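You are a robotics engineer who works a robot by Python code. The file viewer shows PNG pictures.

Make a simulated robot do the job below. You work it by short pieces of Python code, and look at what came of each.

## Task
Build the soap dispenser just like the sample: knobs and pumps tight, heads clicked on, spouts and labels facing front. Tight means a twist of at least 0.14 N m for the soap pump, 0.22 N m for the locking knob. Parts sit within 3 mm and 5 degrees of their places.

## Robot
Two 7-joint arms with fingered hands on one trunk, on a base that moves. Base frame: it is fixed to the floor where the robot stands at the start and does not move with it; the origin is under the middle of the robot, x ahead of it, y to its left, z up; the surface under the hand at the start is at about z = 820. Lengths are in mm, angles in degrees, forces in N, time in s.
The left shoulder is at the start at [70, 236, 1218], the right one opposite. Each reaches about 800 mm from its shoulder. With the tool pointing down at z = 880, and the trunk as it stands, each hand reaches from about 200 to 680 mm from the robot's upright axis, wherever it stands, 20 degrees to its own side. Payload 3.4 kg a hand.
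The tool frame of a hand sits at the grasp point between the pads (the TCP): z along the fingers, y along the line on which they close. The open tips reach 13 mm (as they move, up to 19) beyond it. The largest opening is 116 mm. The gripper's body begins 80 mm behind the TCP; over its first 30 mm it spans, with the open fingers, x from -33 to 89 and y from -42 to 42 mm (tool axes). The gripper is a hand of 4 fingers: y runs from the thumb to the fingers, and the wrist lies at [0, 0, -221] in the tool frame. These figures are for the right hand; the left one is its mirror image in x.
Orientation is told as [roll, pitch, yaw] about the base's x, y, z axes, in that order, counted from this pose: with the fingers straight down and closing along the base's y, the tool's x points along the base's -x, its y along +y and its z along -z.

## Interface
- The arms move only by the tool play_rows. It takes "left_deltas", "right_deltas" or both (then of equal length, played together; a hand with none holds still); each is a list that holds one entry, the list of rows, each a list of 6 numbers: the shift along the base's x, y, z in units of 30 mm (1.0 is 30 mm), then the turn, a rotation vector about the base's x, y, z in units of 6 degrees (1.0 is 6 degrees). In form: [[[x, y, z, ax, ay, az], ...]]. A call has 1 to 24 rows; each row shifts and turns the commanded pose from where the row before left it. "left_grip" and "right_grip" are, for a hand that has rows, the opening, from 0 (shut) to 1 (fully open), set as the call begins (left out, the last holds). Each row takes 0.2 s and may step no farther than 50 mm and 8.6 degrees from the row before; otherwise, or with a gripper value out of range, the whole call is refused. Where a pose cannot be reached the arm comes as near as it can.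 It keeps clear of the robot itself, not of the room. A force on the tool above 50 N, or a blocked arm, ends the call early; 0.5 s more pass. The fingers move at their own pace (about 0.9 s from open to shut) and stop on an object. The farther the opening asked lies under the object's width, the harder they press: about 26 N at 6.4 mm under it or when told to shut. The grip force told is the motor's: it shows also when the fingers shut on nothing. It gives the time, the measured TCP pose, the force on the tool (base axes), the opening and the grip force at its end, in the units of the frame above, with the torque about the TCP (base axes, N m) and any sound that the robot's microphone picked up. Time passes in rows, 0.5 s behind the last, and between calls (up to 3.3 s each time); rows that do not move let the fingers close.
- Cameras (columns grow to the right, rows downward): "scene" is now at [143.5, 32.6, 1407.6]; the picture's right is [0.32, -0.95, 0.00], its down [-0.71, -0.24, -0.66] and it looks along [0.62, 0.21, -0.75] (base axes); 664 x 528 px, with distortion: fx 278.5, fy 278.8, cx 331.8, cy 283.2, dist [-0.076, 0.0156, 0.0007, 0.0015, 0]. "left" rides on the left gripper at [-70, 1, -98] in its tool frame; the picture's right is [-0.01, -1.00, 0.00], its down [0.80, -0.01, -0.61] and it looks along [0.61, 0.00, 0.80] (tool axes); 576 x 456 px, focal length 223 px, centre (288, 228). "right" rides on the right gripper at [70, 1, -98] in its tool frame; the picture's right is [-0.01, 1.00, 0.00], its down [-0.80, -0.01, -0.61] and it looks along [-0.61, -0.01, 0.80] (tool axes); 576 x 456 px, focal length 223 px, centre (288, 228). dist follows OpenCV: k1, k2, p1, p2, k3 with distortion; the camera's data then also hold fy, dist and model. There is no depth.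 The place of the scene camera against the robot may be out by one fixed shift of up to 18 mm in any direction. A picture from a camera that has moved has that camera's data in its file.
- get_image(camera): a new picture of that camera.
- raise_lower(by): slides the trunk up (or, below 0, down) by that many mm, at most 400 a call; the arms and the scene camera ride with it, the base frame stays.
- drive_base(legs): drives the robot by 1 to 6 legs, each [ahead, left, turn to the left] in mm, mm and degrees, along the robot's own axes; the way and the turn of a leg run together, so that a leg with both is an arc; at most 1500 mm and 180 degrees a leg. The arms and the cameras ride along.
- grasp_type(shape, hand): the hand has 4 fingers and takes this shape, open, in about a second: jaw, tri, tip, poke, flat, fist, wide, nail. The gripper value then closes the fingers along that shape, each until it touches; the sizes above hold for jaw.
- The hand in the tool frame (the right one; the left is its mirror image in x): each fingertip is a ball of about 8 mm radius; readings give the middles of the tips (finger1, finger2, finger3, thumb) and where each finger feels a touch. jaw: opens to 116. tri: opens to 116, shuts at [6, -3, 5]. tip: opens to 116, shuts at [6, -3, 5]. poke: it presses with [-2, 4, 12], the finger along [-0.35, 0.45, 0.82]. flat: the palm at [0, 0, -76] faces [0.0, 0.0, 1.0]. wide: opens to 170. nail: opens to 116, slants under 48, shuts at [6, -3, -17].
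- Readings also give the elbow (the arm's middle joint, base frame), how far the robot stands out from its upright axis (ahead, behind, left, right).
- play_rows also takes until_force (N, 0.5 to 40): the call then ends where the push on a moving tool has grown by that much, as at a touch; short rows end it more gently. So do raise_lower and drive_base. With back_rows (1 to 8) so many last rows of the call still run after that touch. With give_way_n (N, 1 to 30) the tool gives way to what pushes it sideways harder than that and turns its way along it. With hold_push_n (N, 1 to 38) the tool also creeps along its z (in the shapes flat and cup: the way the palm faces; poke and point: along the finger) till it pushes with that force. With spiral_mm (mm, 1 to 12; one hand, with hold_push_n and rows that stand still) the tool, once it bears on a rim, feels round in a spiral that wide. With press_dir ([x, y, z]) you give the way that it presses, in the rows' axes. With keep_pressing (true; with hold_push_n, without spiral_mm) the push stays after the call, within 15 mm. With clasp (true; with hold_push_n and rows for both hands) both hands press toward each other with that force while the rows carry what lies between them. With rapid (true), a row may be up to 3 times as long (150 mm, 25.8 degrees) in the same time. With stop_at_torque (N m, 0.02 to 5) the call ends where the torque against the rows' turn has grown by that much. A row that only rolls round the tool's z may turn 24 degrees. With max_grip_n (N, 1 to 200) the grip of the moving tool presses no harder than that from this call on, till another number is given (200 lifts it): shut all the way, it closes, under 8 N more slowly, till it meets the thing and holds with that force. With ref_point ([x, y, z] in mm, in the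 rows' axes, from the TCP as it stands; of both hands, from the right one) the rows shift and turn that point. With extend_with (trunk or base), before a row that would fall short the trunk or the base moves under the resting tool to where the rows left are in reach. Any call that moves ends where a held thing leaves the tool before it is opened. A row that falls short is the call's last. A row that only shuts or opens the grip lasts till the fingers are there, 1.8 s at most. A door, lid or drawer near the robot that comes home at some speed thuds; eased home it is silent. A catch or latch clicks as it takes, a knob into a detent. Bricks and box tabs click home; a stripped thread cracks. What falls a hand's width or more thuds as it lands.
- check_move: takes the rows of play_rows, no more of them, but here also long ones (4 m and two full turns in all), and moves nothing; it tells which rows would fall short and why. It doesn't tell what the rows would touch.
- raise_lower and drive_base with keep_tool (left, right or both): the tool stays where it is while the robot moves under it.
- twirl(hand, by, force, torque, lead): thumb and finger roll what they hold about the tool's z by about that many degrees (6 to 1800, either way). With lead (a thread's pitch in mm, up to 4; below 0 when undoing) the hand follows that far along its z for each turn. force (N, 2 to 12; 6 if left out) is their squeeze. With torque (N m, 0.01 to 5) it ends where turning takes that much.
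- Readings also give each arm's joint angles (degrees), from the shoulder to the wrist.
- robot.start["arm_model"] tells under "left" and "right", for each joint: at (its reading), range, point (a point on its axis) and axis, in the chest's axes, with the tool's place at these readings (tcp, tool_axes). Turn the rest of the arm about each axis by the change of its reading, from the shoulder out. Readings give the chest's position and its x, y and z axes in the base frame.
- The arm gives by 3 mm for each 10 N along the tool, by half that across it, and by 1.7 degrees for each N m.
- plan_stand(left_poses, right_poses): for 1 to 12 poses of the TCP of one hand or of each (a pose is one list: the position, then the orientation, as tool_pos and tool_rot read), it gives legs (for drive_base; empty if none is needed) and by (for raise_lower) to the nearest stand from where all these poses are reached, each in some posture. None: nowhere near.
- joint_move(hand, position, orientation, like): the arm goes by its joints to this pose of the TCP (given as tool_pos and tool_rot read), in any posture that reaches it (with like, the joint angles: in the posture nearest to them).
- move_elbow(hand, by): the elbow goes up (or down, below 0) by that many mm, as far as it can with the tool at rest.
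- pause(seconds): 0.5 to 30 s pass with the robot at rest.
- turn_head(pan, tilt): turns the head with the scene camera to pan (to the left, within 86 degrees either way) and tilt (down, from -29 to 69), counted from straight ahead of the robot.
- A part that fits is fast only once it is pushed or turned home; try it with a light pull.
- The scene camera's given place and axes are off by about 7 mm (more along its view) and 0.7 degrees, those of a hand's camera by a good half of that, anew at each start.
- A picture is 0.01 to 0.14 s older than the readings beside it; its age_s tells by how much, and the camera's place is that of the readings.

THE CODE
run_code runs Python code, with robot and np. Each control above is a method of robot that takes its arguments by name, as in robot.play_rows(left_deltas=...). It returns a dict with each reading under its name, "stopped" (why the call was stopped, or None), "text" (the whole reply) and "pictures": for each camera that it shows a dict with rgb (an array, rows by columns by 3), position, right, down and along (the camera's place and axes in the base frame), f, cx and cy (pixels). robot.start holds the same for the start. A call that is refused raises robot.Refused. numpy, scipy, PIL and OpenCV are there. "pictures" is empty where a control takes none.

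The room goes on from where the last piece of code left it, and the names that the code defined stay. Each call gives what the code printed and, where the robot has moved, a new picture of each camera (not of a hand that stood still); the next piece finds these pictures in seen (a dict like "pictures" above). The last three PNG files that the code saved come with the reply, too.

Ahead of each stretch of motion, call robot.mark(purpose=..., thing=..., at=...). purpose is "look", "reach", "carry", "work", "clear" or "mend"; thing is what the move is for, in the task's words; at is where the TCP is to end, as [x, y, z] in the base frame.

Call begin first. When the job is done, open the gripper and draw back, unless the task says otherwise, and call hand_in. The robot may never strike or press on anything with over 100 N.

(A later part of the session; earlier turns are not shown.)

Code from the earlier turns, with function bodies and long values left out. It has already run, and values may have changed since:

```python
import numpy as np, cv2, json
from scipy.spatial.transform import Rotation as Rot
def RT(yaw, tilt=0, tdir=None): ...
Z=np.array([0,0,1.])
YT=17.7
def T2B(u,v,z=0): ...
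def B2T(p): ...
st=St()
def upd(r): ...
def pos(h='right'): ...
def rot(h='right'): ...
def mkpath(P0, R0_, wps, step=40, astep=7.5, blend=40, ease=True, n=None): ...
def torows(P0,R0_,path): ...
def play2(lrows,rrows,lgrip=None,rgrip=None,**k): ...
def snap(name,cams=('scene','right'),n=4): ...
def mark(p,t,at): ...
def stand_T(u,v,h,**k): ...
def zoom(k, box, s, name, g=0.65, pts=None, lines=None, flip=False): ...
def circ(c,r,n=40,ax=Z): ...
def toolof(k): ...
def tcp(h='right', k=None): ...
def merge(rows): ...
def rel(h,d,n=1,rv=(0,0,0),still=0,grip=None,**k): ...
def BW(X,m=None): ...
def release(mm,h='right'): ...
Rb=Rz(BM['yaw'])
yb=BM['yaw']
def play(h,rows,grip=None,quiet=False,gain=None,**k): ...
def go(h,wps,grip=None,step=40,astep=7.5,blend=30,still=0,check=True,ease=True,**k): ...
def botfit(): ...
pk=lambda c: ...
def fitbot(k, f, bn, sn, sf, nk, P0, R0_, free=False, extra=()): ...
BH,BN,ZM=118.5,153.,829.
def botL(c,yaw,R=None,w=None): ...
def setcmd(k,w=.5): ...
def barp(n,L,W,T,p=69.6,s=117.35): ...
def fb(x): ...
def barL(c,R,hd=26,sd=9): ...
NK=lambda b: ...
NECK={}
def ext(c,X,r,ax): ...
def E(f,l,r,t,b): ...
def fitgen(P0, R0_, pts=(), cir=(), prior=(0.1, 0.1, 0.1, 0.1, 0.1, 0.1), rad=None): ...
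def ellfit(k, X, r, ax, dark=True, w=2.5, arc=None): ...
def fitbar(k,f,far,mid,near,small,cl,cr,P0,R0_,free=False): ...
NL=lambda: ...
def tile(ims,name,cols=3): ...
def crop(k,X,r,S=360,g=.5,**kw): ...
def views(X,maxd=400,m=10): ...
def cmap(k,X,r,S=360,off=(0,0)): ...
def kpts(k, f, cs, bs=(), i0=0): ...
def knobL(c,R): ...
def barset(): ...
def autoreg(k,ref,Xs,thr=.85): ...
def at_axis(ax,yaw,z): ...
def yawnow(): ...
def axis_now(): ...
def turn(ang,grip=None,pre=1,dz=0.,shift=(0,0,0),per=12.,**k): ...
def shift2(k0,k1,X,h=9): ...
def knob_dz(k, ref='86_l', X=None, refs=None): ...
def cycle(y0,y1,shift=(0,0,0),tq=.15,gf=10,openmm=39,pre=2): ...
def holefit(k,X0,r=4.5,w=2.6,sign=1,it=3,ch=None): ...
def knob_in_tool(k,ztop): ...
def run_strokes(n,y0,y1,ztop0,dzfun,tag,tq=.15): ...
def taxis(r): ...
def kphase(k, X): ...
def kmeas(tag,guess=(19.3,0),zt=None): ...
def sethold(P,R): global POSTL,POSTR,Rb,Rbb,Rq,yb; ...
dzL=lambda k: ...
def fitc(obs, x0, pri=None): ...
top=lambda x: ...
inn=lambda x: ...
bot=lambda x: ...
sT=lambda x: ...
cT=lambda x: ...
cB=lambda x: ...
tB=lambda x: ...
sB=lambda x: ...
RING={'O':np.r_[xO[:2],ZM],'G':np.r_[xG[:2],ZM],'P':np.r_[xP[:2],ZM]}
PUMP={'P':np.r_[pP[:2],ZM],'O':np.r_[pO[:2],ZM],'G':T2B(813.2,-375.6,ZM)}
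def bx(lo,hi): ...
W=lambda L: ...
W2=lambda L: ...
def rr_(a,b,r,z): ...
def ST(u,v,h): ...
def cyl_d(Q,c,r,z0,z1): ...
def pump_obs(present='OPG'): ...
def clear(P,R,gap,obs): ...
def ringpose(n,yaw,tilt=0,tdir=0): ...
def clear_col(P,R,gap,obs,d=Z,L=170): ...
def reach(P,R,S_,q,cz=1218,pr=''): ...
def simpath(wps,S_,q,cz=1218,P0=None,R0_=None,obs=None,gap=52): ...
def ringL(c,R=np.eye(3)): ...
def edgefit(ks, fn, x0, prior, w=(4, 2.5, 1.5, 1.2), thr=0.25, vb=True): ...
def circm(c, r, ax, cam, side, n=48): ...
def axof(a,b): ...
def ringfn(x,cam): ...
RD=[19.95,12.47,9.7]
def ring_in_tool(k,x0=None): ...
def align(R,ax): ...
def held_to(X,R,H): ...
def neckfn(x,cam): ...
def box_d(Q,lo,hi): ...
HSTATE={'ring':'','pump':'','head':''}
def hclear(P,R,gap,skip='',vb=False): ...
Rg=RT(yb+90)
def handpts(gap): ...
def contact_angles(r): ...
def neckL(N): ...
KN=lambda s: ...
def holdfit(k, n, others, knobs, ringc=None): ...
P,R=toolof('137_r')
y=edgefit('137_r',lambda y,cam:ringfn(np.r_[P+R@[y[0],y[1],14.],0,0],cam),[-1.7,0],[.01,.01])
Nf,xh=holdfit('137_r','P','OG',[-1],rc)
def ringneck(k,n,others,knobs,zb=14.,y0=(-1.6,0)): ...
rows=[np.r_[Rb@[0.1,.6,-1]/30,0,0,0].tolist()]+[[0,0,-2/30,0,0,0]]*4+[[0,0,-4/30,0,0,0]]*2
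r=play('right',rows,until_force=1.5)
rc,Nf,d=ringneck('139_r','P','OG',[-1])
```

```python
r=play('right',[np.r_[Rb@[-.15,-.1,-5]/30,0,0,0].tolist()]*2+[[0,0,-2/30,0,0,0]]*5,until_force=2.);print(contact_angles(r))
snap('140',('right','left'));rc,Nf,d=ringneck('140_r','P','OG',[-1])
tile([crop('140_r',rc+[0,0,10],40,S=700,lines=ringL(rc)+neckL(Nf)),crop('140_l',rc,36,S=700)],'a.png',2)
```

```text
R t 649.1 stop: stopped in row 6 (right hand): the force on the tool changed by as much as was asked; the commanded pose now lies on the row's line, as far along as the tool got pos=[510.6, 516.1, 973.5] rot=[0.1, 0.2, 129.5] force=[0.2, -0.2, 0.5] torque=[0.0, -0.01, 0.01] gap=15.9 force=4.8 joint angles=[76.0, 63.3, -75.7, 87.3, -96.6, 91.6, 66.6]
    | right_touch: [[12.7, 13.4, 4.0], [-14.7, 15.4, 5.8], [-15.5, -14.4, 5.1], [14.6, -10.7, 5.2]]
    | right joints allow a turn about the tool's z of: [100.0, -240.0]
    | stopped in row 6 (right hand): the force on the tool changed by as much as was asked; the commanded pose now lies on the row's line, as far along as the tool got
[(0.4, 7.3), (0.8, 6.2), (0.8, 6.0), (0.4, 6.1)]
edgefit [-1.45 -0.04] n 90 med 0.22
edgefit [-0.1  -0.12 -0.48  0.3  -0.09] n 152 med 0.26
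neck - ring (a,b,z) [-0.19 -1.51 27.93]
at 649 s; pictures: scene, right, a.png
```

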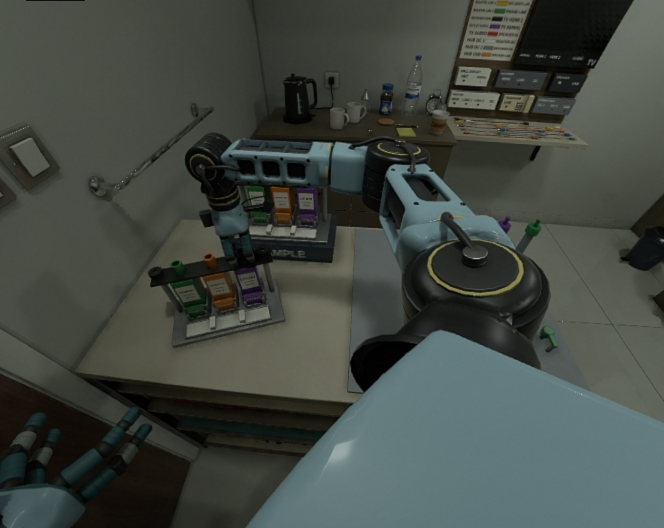

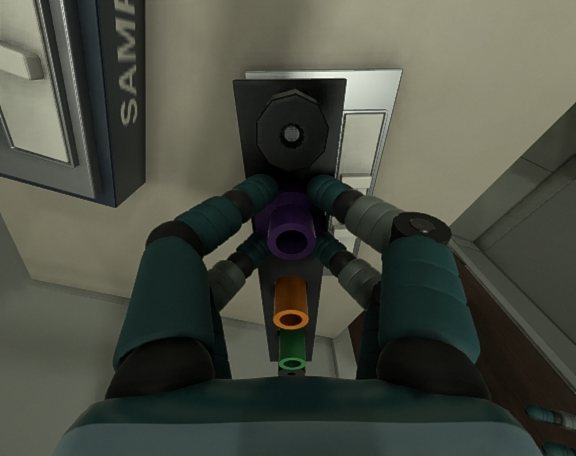

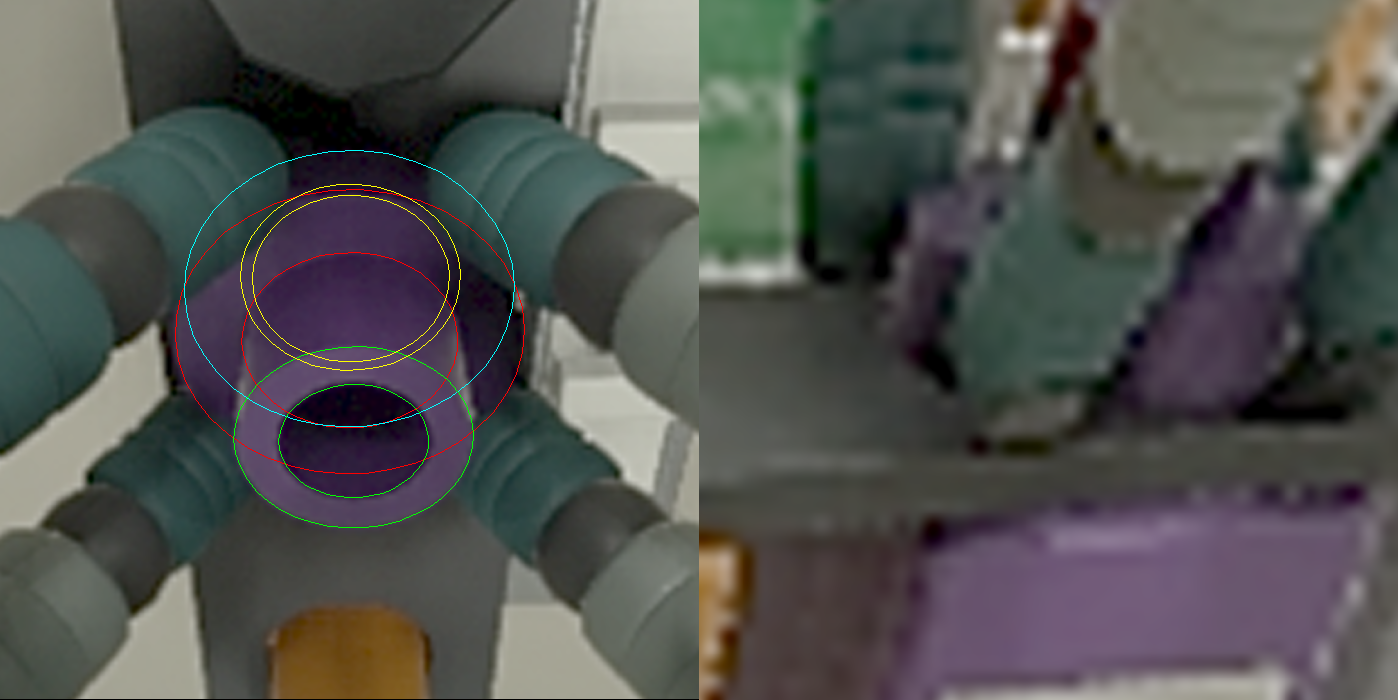

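```python
mark('clear','purple ring',BW([-5,-85,205]))
release(36);st.cmd=tcp()
r=go('right',[(st.cmd[0]+[0,0,35],Rg),(BW([-8,-85,205]),Rg)],step=25,blend=20)
HSTATE['ring']='P'
snap('141',('right','left','scene'))
tile([crop('141_r',BW([0,-70,135]),45,S=700,lines=ringL(BW([0,-70.1,124.3]))),crop('141_l',BW([0,-70,135]),45,S=700)],'a.png',2)
SC=ST(118,-90,78);q=np.array(st.r['right_joint angles'])
for yT in(111.5,90,60):
    print('yaw',yT);R_=RT(YT+yT);Pg=RING['O']+[0,0,12.3]
    q1=simpath([(T2B(680,100,1035),RT(YT+105)),(T2B(870,-110,1000),R_),(Pg+[0,0,125],R_)],SC,q,P0=T2B(590,330,1038),R0_=RT(yb+103),obs=pump_obs(),gap=40)
    reach(Pg,R_,SC,q1,cz=1138,pr='ringO low');print(clear_col(Pg,R_,40,pump_obs()))
```

```text
R t 650.3 stop: None pos=[511.0, 515.7, 973.0] rot=[0.1, 0.3, 129.5] force=[-1.0, 0.7, -0.1] torque=[-0.05, -0.03, 0.03] gap=36.4 force=0.0 joint angles=[75.9, 63.4, -75.7, 87.5, -96.5, 91.6, 66.7]
    | left_mean force: [-0.11, -0.05, -0.03]
    | right_mean force: [0.14, -0.3, 0.22]
    | right joints allow a turn about the tool's z of: [100.0, -240.0]
    lag [-0.   -0.42 -0.15]
tips [[18.9, 26.7, 3.7], [-19.1, 26.1, 4.2], [-19.0, -27.0, 4.9], [19.0, -25.7, 4.6]]
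R t 651.8 stop: None pos=[513.3, 499.0, 1037.1] rot=[-0.2, 0.1, 128.9] force=[0.5, 0.2, -0.2] torque=[-0.03, 0.0, 0.06] gap=36.3 force=0.0 joint angles=[81.1, 66.5, -71.8, 91.8, -93.4, 100.1, 68.4]
    | right joints allow a turn about the tool's z of: [100.0, -240.0]
    lag [-0.12 -1.81 -0.53]
yaw 111.5
[[ 81.  66. -72.  90. -94. 100.  68.   0. 449. 488.]
 [ 80.  76. -71.  98. -91.  99.  71.   0. 422. 442.]
 [ 79.  86. -72. 105. -89.  97.  71.   0. 399. 397.]
 [ 79.  96. -72. 110. -87.  96.  71.   0. 380. 353.]
 [ 79. 105. -74. 113. -85.  94.  69.   0. 367. 310.]
 [ 79. 113. -76. 113. -85.  92.  63.   0. 367. 266.]
 [ 79. 118. -78. 109. -85.  91.  53.   0. 382. 225.]
 [ 79. 121. -80. 103. -85.  89.  43.   0. 403. 187.]
 [ 79. 122. -82.  96. -85.  88.  33.   0. 428. 153.]
 [ 80. 122. -84.  87. -84.  87.  23.   0. 457. 113.]
 [ 80. 121. -86.  77. -84.  87.  13.   0. 489.  78.]
 [ 81. 118. -89.  64. -83.  85.   3.   0. 519.  51.]
 [ 83. 114. -94.  51. -81.  84.  -8.   0. 546.  38.]]
last [ 86. 111. -98.  41. -80.  83. -14.   0. 561.  36.] max err 0.0 min clear 36.2
ringO low  [  93.  108. -113.   37.  -74.   77.  -16.] err 0.0 d 565 elbow [ 614. -189. 1123.] sh [ 364.  -74. 1138.]
31.64276222544069
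yaw 90
[[ 81.  66. -72.  90. -94. 100.  68.   0. 449. 488.]
 [ 80.  76. -71.  98. -91.  99.  71.   0. 422. 442.]
 [ 79.  86. -72. 105. -89.  97.  71.   0. 399. 397.]
 [ 79.  96. -72. 110. -87.  96.  71.   0. 380. 353.]
 [ 79. 105. -74. 113. -85.  94.  69.   0. 367. 310.]
 [ 79. 113. -76. 113. -85.  92.  65.   0. 367. 266.]
 [ 79. 118. -78. 109. -85.  90.  58.   0. 382. 225.]
 [ 79. 121. -80. 103. -85.  89.  52.   0. 403. 187.]
 [ 79. 123. -82.  96. -84.  88.  46.   0. 428. 153.]
 [ 79. 122. -84.  87. -84.  87.  39.   0. 457. 120.]
 [ 80. 121. -86.  77. -84.  86.  32.   0. 489.  85.]
 [ 81. 118. -89.  64. -83.  85.  24.   0. 519.  55.]
 [ 83. 114. -94.  51. -81.  84.  14.   0. 546.  35.]]
last [ 85. 111. -98.  41. -79.  83.   7.   0. 561.  33.] max err 0.0 min clear 33.2
ringO low  [  92.  108. -113.   37.  -73.   77.    5.] err 0.0 d 565 elbow [ 614. -188. 1124.] sh [ 364.  -74. 1138.]
28.25251623026289
yaw 60
[[ 81.  66. -72.  90. -94. 100.  68.   0. 449. 488.]
 [ 80.  76. -71.  98. -91.  99.  71.   0. 422. 442.]
 [ 79.  86. -72. 105. -89.  97.  71.   0. 399. 397.]
 [ 79.  96. -72. 110. -87.  96.  71.   0. 380. 353.]
 [ 79. 105. -74. 113. -85.  94.  69.   0. 367. 310.]
 [ 79. 113. -76. 113. -85.  92.  67.   0. 367. 266.]
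 [ 79. 118. -78. 109. -84.  90.  65.   0. 382. 226.]
 [ 79. 121. -80. 103. -84.  89.  64.   0. 403. 188.]
 [ 79. 123. -82.  96. -84.  88.  63.   0. 428. 152.]
 [ 79. 122. -84.  87. -84.  87.  61.   0. 457. 116.]
 [ 79. 121. -86.  77. -83.  86.  60.   0. 489.  90.]
 [ 80. 118. -89.  64. -82.  85.  54.   0. 519.  68.]
 [ 82. 114. -94.  51. -80.  83.  44.   0. 546.  45.]]
last [ 84. 111. -98.  41. -79.  83.  37.   0. 561.  39.] max err 0.0 min clear 38.7
ringO low  [  91.  108. -113.   37.  -73.   77.   35.] err 0.0 d 565 elbow [ 614. -188. 1125.] sh [ 364.  -74. 1138.]
34.74779857431656
at 652 s; pictures: scene, right, a.png
```

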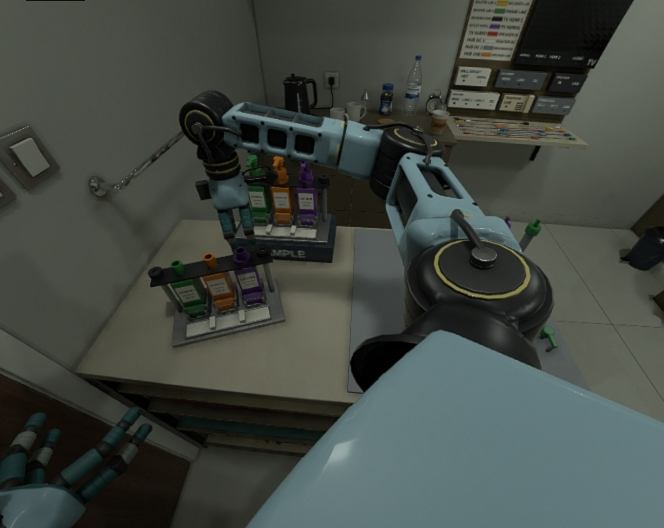

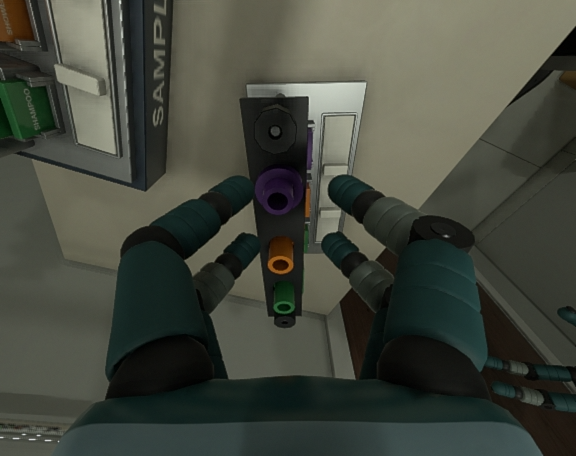

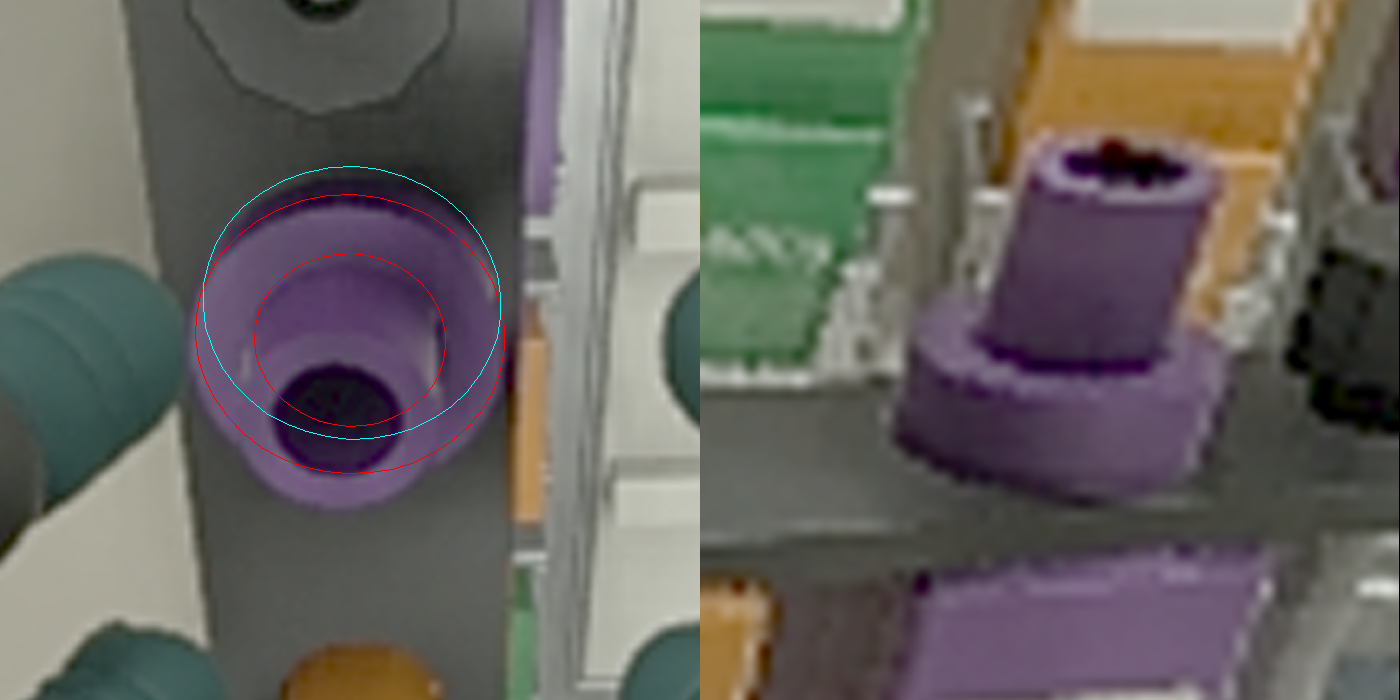

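```python
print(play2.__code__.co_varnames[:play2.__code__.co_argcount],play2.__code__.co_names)
mark('reach','orange ring',RING['O']+[0,0,12.3])
r=stand_T(117,-95,78);st.cmd=tcp();print(r['text'][-700:]);print(B2T(pos('left')),B2T(pos('right')))
RgO=RT(YT+90);PgO=RING['O']+[0,0,12.3]
wpR=[(T2B(680,100,1035),RT(YT+105)),(T2B(870,-110,1000),RgO),(PgO+[0,0,122],RgO)]
P,R=st.cmd;rowsR=torows(P,R,mkpath(P,R,wpR,step=44,astep=7.5,blend=60,ease=True));print(len(rowsR))
print(robot.check_move(right_deltas=[merge(rowsR)])['text'][:300])
PL,RL=T2B(400,322,985),RT(yb,93,yb)
n=len(rowsR);s=np.sin(np.linspace(0,np.pi/2,n+1))**2;rv=Rot.from_matrix(RL@rot('left').T).as_rotvec(degrees=True)
rowsL=[np.r_[(PL-pos('left'))*d/30,rv*d/6].tolist() for d in np.diff(s)]
print(robot.check_move(left_deltas=[rowsL])['text'][:300])
```

```text
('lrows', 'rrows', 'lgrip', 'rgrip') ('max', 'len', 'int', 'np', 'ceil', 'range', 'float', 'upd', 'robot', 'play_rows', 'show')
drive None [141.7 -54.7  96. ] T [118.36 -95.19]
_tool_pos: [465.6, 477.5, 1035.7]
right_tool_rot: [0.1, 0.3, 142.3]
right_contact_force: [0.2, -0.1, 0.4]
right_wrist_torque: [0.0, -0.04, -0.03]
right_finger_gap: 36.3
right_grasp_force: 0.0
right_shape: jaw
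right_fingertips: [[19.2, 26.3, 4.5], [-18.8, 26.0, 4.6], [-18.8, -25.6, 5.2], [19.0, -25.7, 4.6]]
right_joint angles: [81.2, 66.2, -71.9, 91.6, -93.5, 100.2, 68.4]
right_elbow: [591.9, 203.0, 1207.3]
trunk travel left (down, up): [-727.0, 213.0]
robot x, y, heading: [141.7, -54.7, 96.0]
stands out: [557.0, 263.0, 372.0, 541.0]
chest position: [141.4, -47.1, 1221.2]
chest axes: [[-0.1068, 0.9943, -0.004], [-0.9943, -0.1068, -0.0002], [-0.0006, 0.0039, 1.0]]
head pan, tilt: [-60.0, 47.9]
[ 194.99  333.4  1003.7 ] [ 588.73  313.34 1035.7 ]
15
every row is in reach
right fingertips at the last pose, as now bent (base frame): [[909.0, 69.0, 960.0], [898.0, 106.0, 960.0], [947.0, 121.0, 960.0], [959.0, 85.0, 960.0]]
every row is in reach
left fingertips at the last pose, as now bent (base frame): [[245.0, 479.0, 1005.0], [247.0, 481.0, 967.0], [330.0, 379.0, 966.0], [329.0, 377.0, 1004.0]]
at 653 s; pictures: scene, right, left
```

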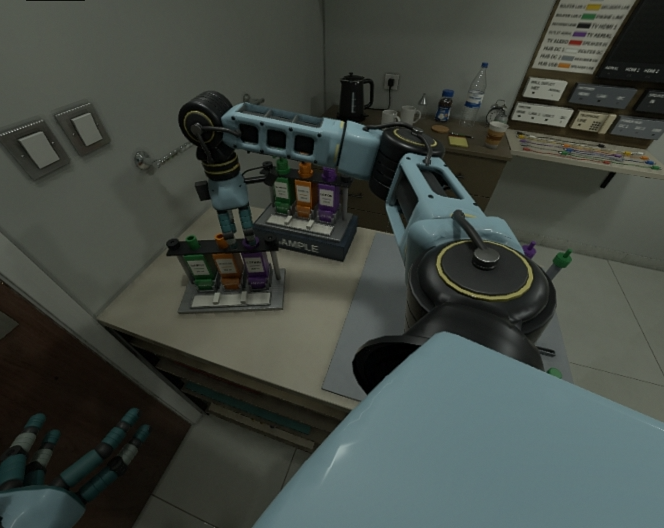

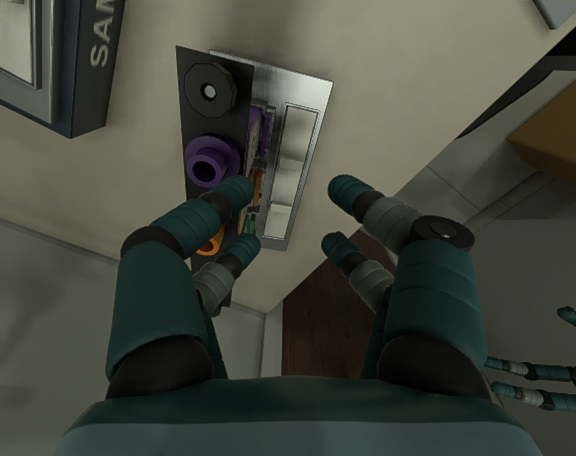

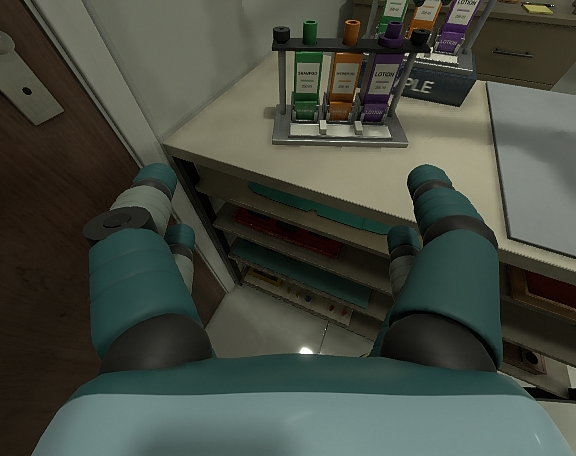

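```python
mark('reach','orange ring',PgO)
r=robot.play_rows(left_deltas=[rowsL],right_deltas=[rowsR],right_grip=42/116);upd(r);print(r['stopped'],r['right_tool_pos'],r['right_joint angles'],r['right_elbow'],r['left_tool_pos'],r['left_tool_rot']);st.cmd=tcp()
snap('142',('right','left'))
x=edgefit('142_r',ringfn,np.r_[RING['O'][:2],828,0,0],[.01,.01,1,.3,.3],w=(6,3,1.5,1.2));print(B2T(x[:3]),clear_col(np.r_[tcp()[0][:2],841],RgO,42,pump_obs()))
def pumpL(n): c=PUMP[n];return [(circ(c+[0,0,z-ZM],r_),(0,255,0)) for z,r_ in[(ZM,11),(959,16.5),(977,16.5),(1000,4.2)]]
zoom('142_r',(0,0,576,456),2,'a.png',g=.5,lines=ringL(x[:3])+ringL(RING['G'])+pumpL('O')+pumpL('P'))
```

```text
None [929.6, 95.9, 966.2] [84.6, 111.8, -98.6, 41.1, -78.4, 82.4, 6.9] [642.4, -4.6, 1224.8] [283.3, 425.9, 984.0] [175.9, -87.2, -136.3]
edgefit [928.56  98.11 826.77  -0.15  -1.32] n 125 med 0.12
[ 914.43 -188.84  826.77] 29.524252177485423
at 657 s; pictures: scene, right, left, a.png
```

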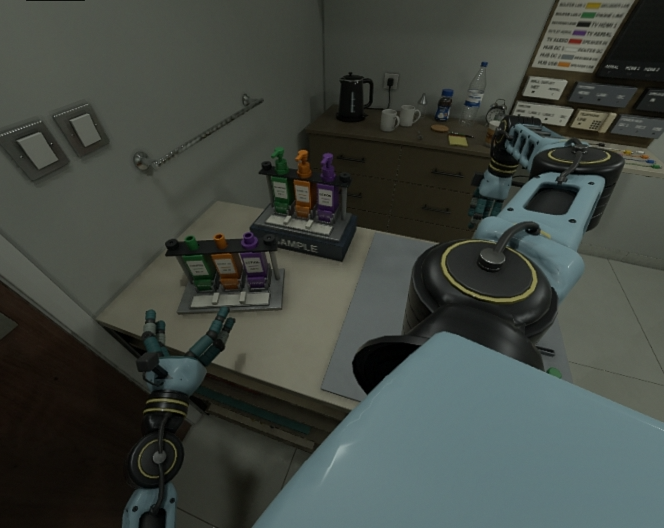

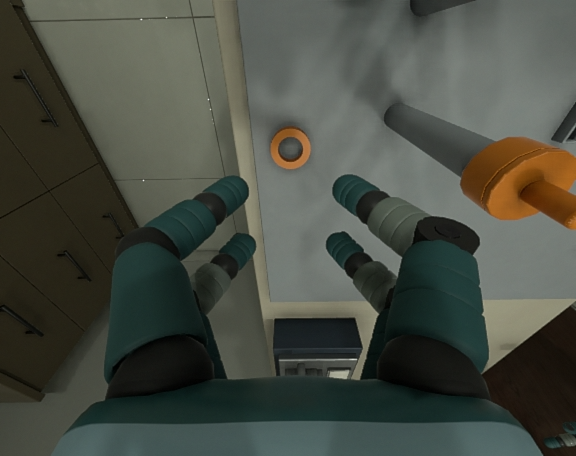

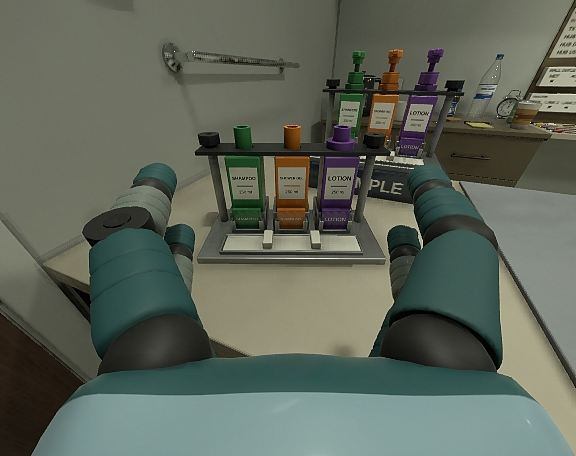

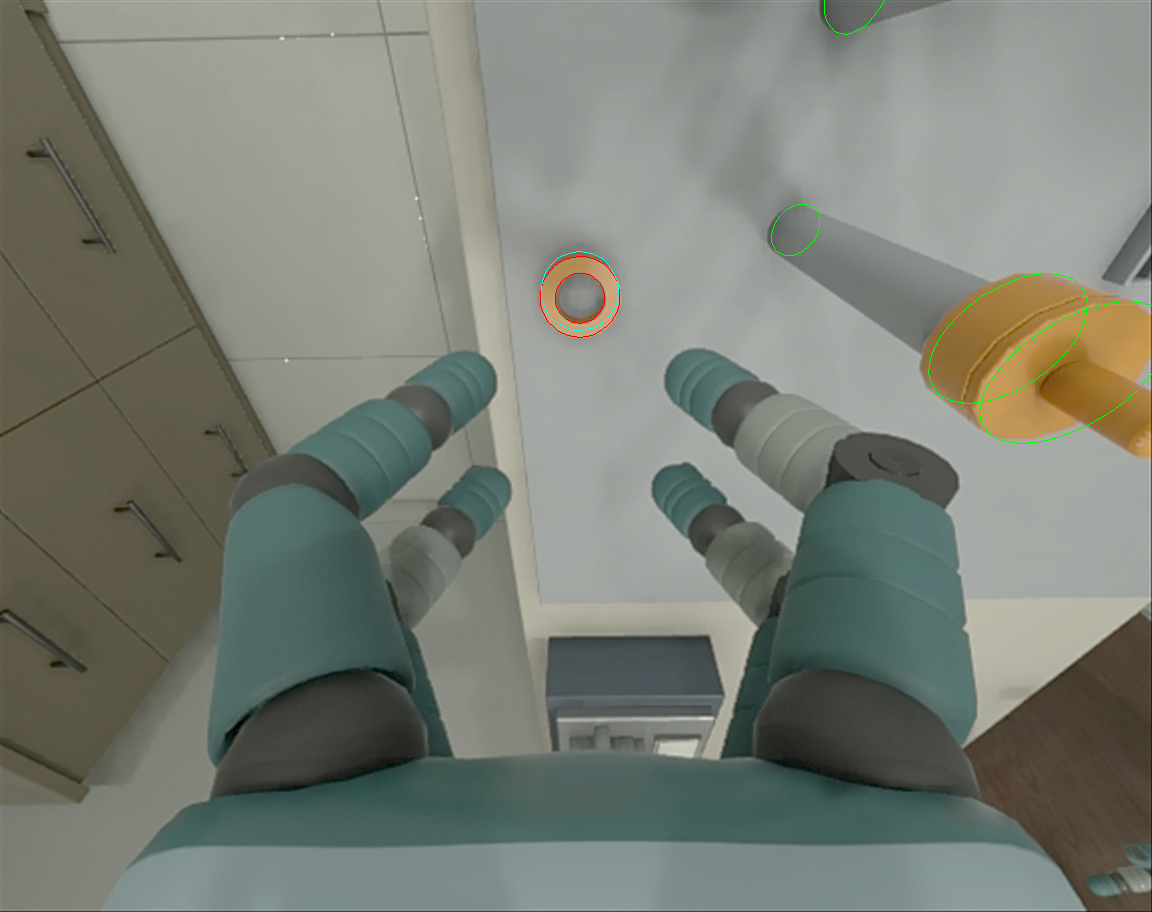

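```python
r=robot.raise_lower(by=-98);upd(r);print(r['stopped'],r['right_tool_pos'],r['right_tool_rot'],r['left_tool_pos'],r['right_contact_force']);st.cmd=tcp()
snap('143',('right',));P,R=toolof('143_r')
x=edgefit('143_r',ringfn,np.r_[x[:2],828,0,0],[.01,.01,1,.3,.3],w=(6,3,1.5,1.2));print('ring - tool',x[:3]-P,'cmd',st.cmd[0]-P)
setcmd('143_r',.6)
PgO=np.r_[x[:2],841.]
r=go('right',[(PgO+[0,0,12],RgO),(PgO+[0,0,4],RgO),(PgO+[0,0,-3],RgO)],step=6,blend=0,ease=False,until_force=3.)
snap('144',('right',));P,R=toolof('144_r');print('tool',P)
x=edgefit('144_r',ringfn,np.r_[x[:3],0,0],[.01,.01,.01,.3,.3]);print('ring in tool',R.T@(x[:3]-P),r['right_fingertips'])
zoom('144_r',(170,120,410,300),4,'a.png',g=.5,lines=ringL(x[:3]))
```

```text
None [929.4, 95.8, 868.2] [-0.1, 0.0, 107.5] [283.1, 426.6, 886.6] [-0.4, -0.5, -0.1]
edgefit [928.57  97.76 827.3   -0.04  -0.47] n 135 med 0.13
ring - tool [ -1.2    1.54 -39.95] cmd [-0.18 -0.21  0.48]
R t 661.2 stop: stopped in row 5 (right hand): the force on the tool changed by as much as was asked; the commanded pose now lies on the row's line, as far along as the tool got pos=[930.0, 98.4, 841.2] rot=[-0.1, 0.0, 107.5] force=[-0.1, -0.2, 1.0] torque=[-0.03, -0.01, -0.02] gap=41.9 force=0.1 joint angles=[87.7, 110.1, -106.8, 39.2, -74.6, 78.5, 6.0]
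    | right_touch: [-, -, -, [16.5, -31.0, 13.9]]
    | right joints allow a turn about the tool's z of: [170.0, -170.0]
    | stopped in row 5 (right hand): the force on the tool changed by as much as was asked; the commanded pose now lies on the row's line, as far along as the tool got
tool [930.34  98.   842.  ]
edgefit [929.32  97.   828.56   0.17  -0.35] n 135 med 0.12
ring in tool [ 0.64  1.31 13.44] [[19.1, 29.4, 4.1], [-18.3, 28.7, 3.8], [-19.2, -29.1, 5.3], [18.9, -28.2, 4.8]]
at 661 s; pictures: scene, right, left, a.png
```

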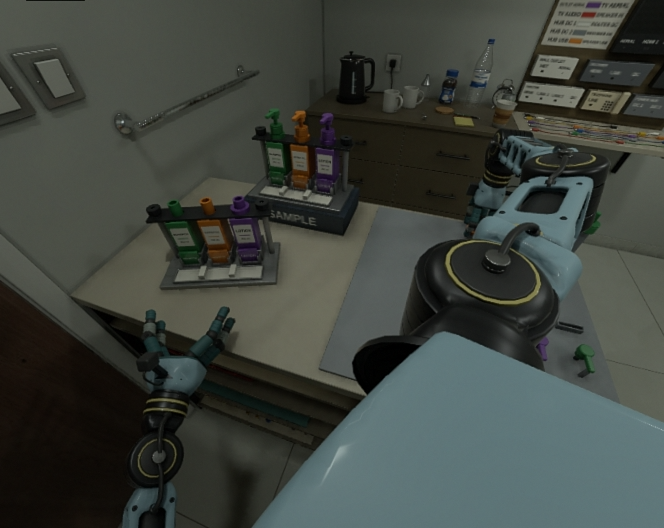

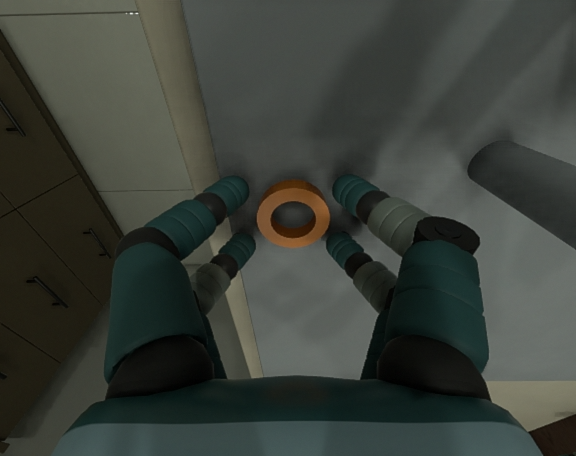

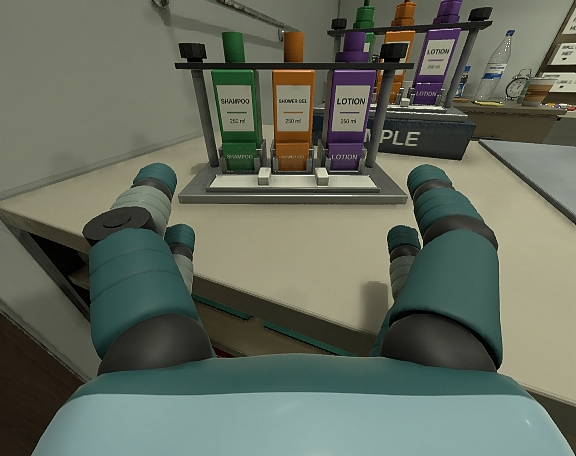

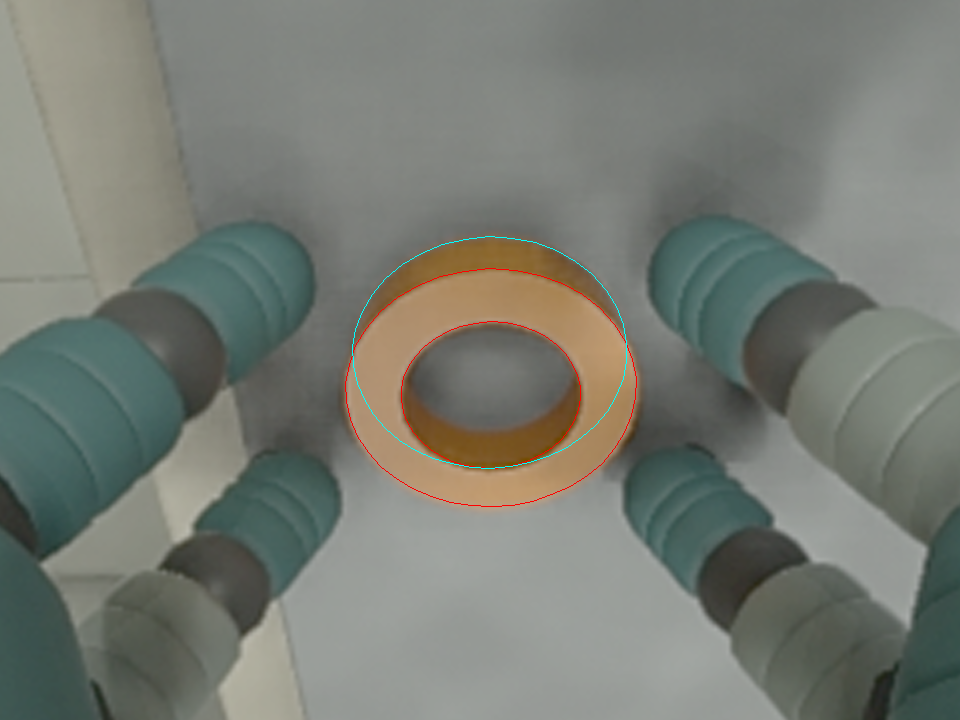

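```python
def ring_close(name,lift=(0,0,12)):
    r=play('right',[[0]*6]*2,hold_push_n=3.5)
    r=play('right',[[0]*6]*2,grip=8/116,hold_push_n=3.5,max_grip_n=4.5);print(r['right_fingertips'])
    mark('carry',name,BW(NECK[name[0].upper()])+[0,0,-16])
    r=rel('right',lift,2);print(r['right_fingertips'],contact_angles(r));return r
r=ring_close('orange ring')
snap('145',('right',));P,R=toolof('145_r')
x=edgefit('145_r',ringfn,np.r_[P+R@[0,0,14],0,0],[.01,.01,.01,.1,.1]);print('ring in tool',R.T@(x[:3]-P))
zoom('145_r',(235,165,345,275),6,'a.png',g=.5,lines=ringL(x[:3]))
```

```text
R t 661.8 stop: None pos=[929.5, 98.6, 841.2] rot=[-0.2, 0.0, 107.5] force=[0.5, -0.8, 3.4] torque=[0.0, -0.04, -0.04] gap=42.3 force=0.0 joint angles=[87.7, 110.2, -106.8, 39.5, -74.6, 78.4, 6.2]
    | left_mean force: [-0.24, 0.37, 0.2]
    | right_mean force: [0.61, -0.79, 1.33]
    | right_touch: [[18.7, 30.9, 14.5], [-18.0, 31.6, 14.2], -, [16.7, -32.1, 13.6]]
    | right joints allow a turn about the tool's z of: [170.0, -170.0]
R t 662.9 stop: None pos=[929.7, 98.7, 841.5] rot=[-0.2, -0.1, 107.5] force=[1.1, 0.6, 2.8] torque=[0.01, -0.09, 0.0] gap=21.4 force=4.0 joint angles=[87.7, 110.2, -106.9, 39.5, -74.6, 78.3, 6.2]
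    | left_mean force: [0.03, -0.31, 0.08]
    | right_mean force: [0.71, 0.24, 3.15]
    | right_touch: [[14.1, 13.5, 4.5], [-14.9, 14.4, 4.8], [-15.0, -13.4, 6.1], [14.5, -13.9, 7.4]]
    | right joints allow a turn about the tool's z of: [170.0, -170.0]
[[18.6, 18.1, 3.8], [-19.3, 17.8, 3.6], [-19.4, -17.1, 3.7], [18.1, -15.8, 3.8]]
R t 663.7 stop: None pos=[930.0, 97.5, 850.0] rot=[-0.1, 0.0, 107.5] force=[-0.3, 1.0, 0.2] torque=[0.02, 0.01, 0.02] gap=22.4 force=4.2 joint angles=[86.0, 110.5, -103.8, 39.8, -75.4, 79.7, 6.3]
    | right_touch: [[14.3, 13.1, 4.3], [-13.6, 13.2, 3.8], [-14.2, -12.9, 4.0], [15.1, -13.2, 3.5]]
    | right joints allow a turn about the tool's z of: [170.0, -170.0]
    lag [ 0.03 -1.04 -3.58]
[[18.6, 18.1, 3.8], [-19.3, 17.8, 3.6], [-18.8, -16.9, 3.6], [19.6, -17.2, 4.0]] [(0.5, 6.6), (0.2, 7.3), (0.4, 6.1), (-0.5, 6.0)]
edgefit [929.56  97.8  836.91   0.03   0.07] n 131 med 0.16
ring in tool [-0.1   0.03 12.99]
at 664 s; pictures: scene, right, a.png
```

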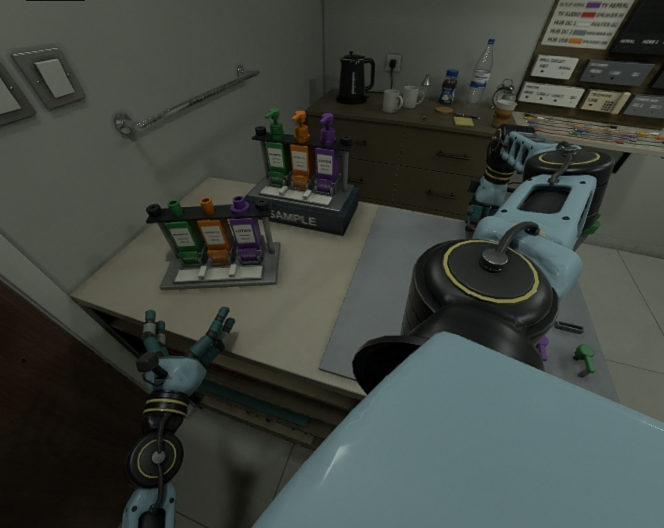

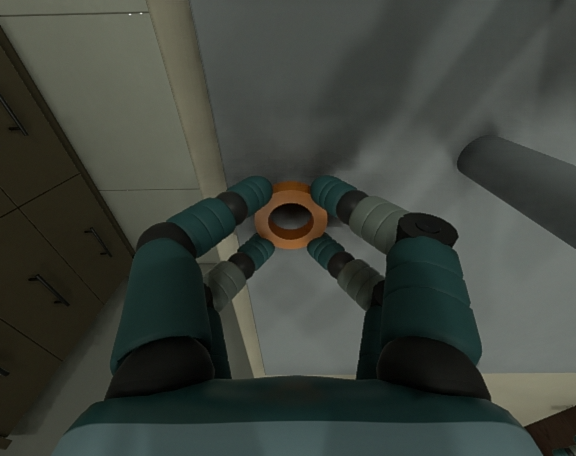

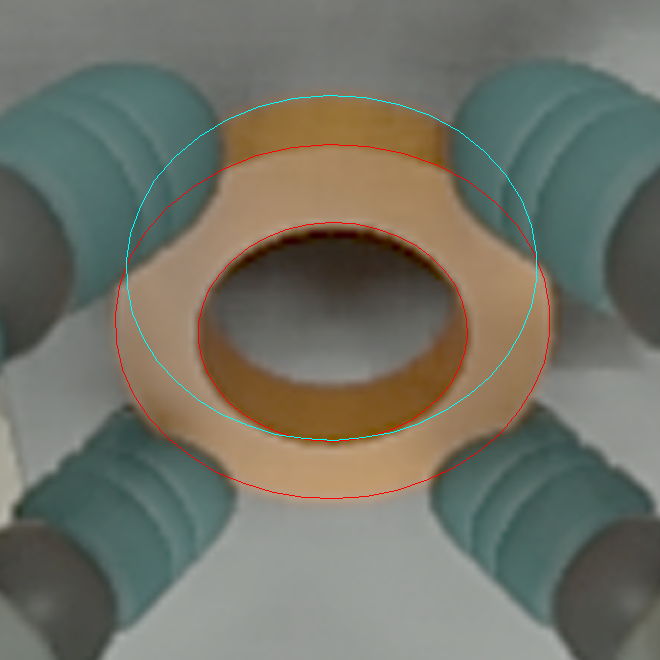

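```python
RIT=(np.array([-.1,0,13.]),np.array([0,0,-1.]))
r=robot.raise_lower(by=98);upd(r);print(r['stopped'],r['right_tool_pos'],contact_angles(r));st.cmd=tcp()
snap('146',('right',));o,x=ring_in_tool('146_r')
if r['stopped'] or abs(o[0][2]-13)>1.5: raise Exception('check grip')
Pa,Ra=held_to(BW(NECK['O'])+[0,0,10],RT(yb+90),RIT)
r=go('right',[(T2B(870,-100,990),RgO),(T2B(690,100,1030),RT(YT+102)),(BW([0,-90,202]),Ra),(Pa+[0,0,9],Ra),(Pa,Ra)],step=38,blend=50);print(contact_angles(r))
snap('147',('right','left'));o,x=ring_in_tool('147_r')
rc,Nf,d=ringneck('147_r','O','G',[],zb=13.,y0=(0,0))
tile([crop('147_r',rc+[0,0,-8],60,S=700,lines=ringL(rc)+neckL(Nf)+neckL(BW(NECK['P']))),crop('147_r',rc,28,S=700),crop('147_l',rc,36,S=700,lines=ringL(rc)+neckL(Nf)),crop('147_l',rc,36,S=700)],'a.png',2)
```

```text
None [928.5, 96.9, 948.8] [(-0.4, 7.0), (0.6, 7.0), (0.5, 6.2), (-0.1, 6.0)]
edgefit [928.91  99.61 934.48   0.36  -0.7 ] n 130 med 0.19
ring in tool [-0.38  0.   13.44] [ 0.01 -0.   -1.  ] tilt [ 0.4 -0.7]
R t 670.6 stop: None pos=[465.4, 570.6, 1011.6] rot=[0.2, -0.3, 129.3] force=[-0.2, -0.4, 0.5] torque=[-0.01, -0.03, 0.0] gap=22.5 force=4.0 joint angles=[82.8, 45.7, -72.9, 57.3, -100.7, 96.9, 66.9]
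    | right_touch: [[14.0, 13.3, 4.7], [-13.8, 12.8, 4.2], [-14.4, -13.1, 3.6], [15.3, -13.5, 3.5]]
    | right joints allow a turn about the tool's z of: [100.0, -240.0]
    lag [-1.58 -0.83  1.1 ]
[(0.9, 6.6), (0.6, 7.4), (-0.6, 6.3), (-0.5, 5.7)]
edgefit [465.05 572.39 997.6    0.08   0.38] n 126 med 0.19
ring in tool [ 0.25 -0.13 12.76] [-0.01 -0.   -1.  ] tilt [0.1 0.4]
edgefit [ 0.04 -0.14] n 123 med 0.19
edgefit [-0.32 -0.8   1.15  0.46  0.23] n 88 med 0.12
neck - ring (a,b,z) [ 1.01 -1.69 -9.33]
at 671 s; pictures: scene, right, left, a.png
```

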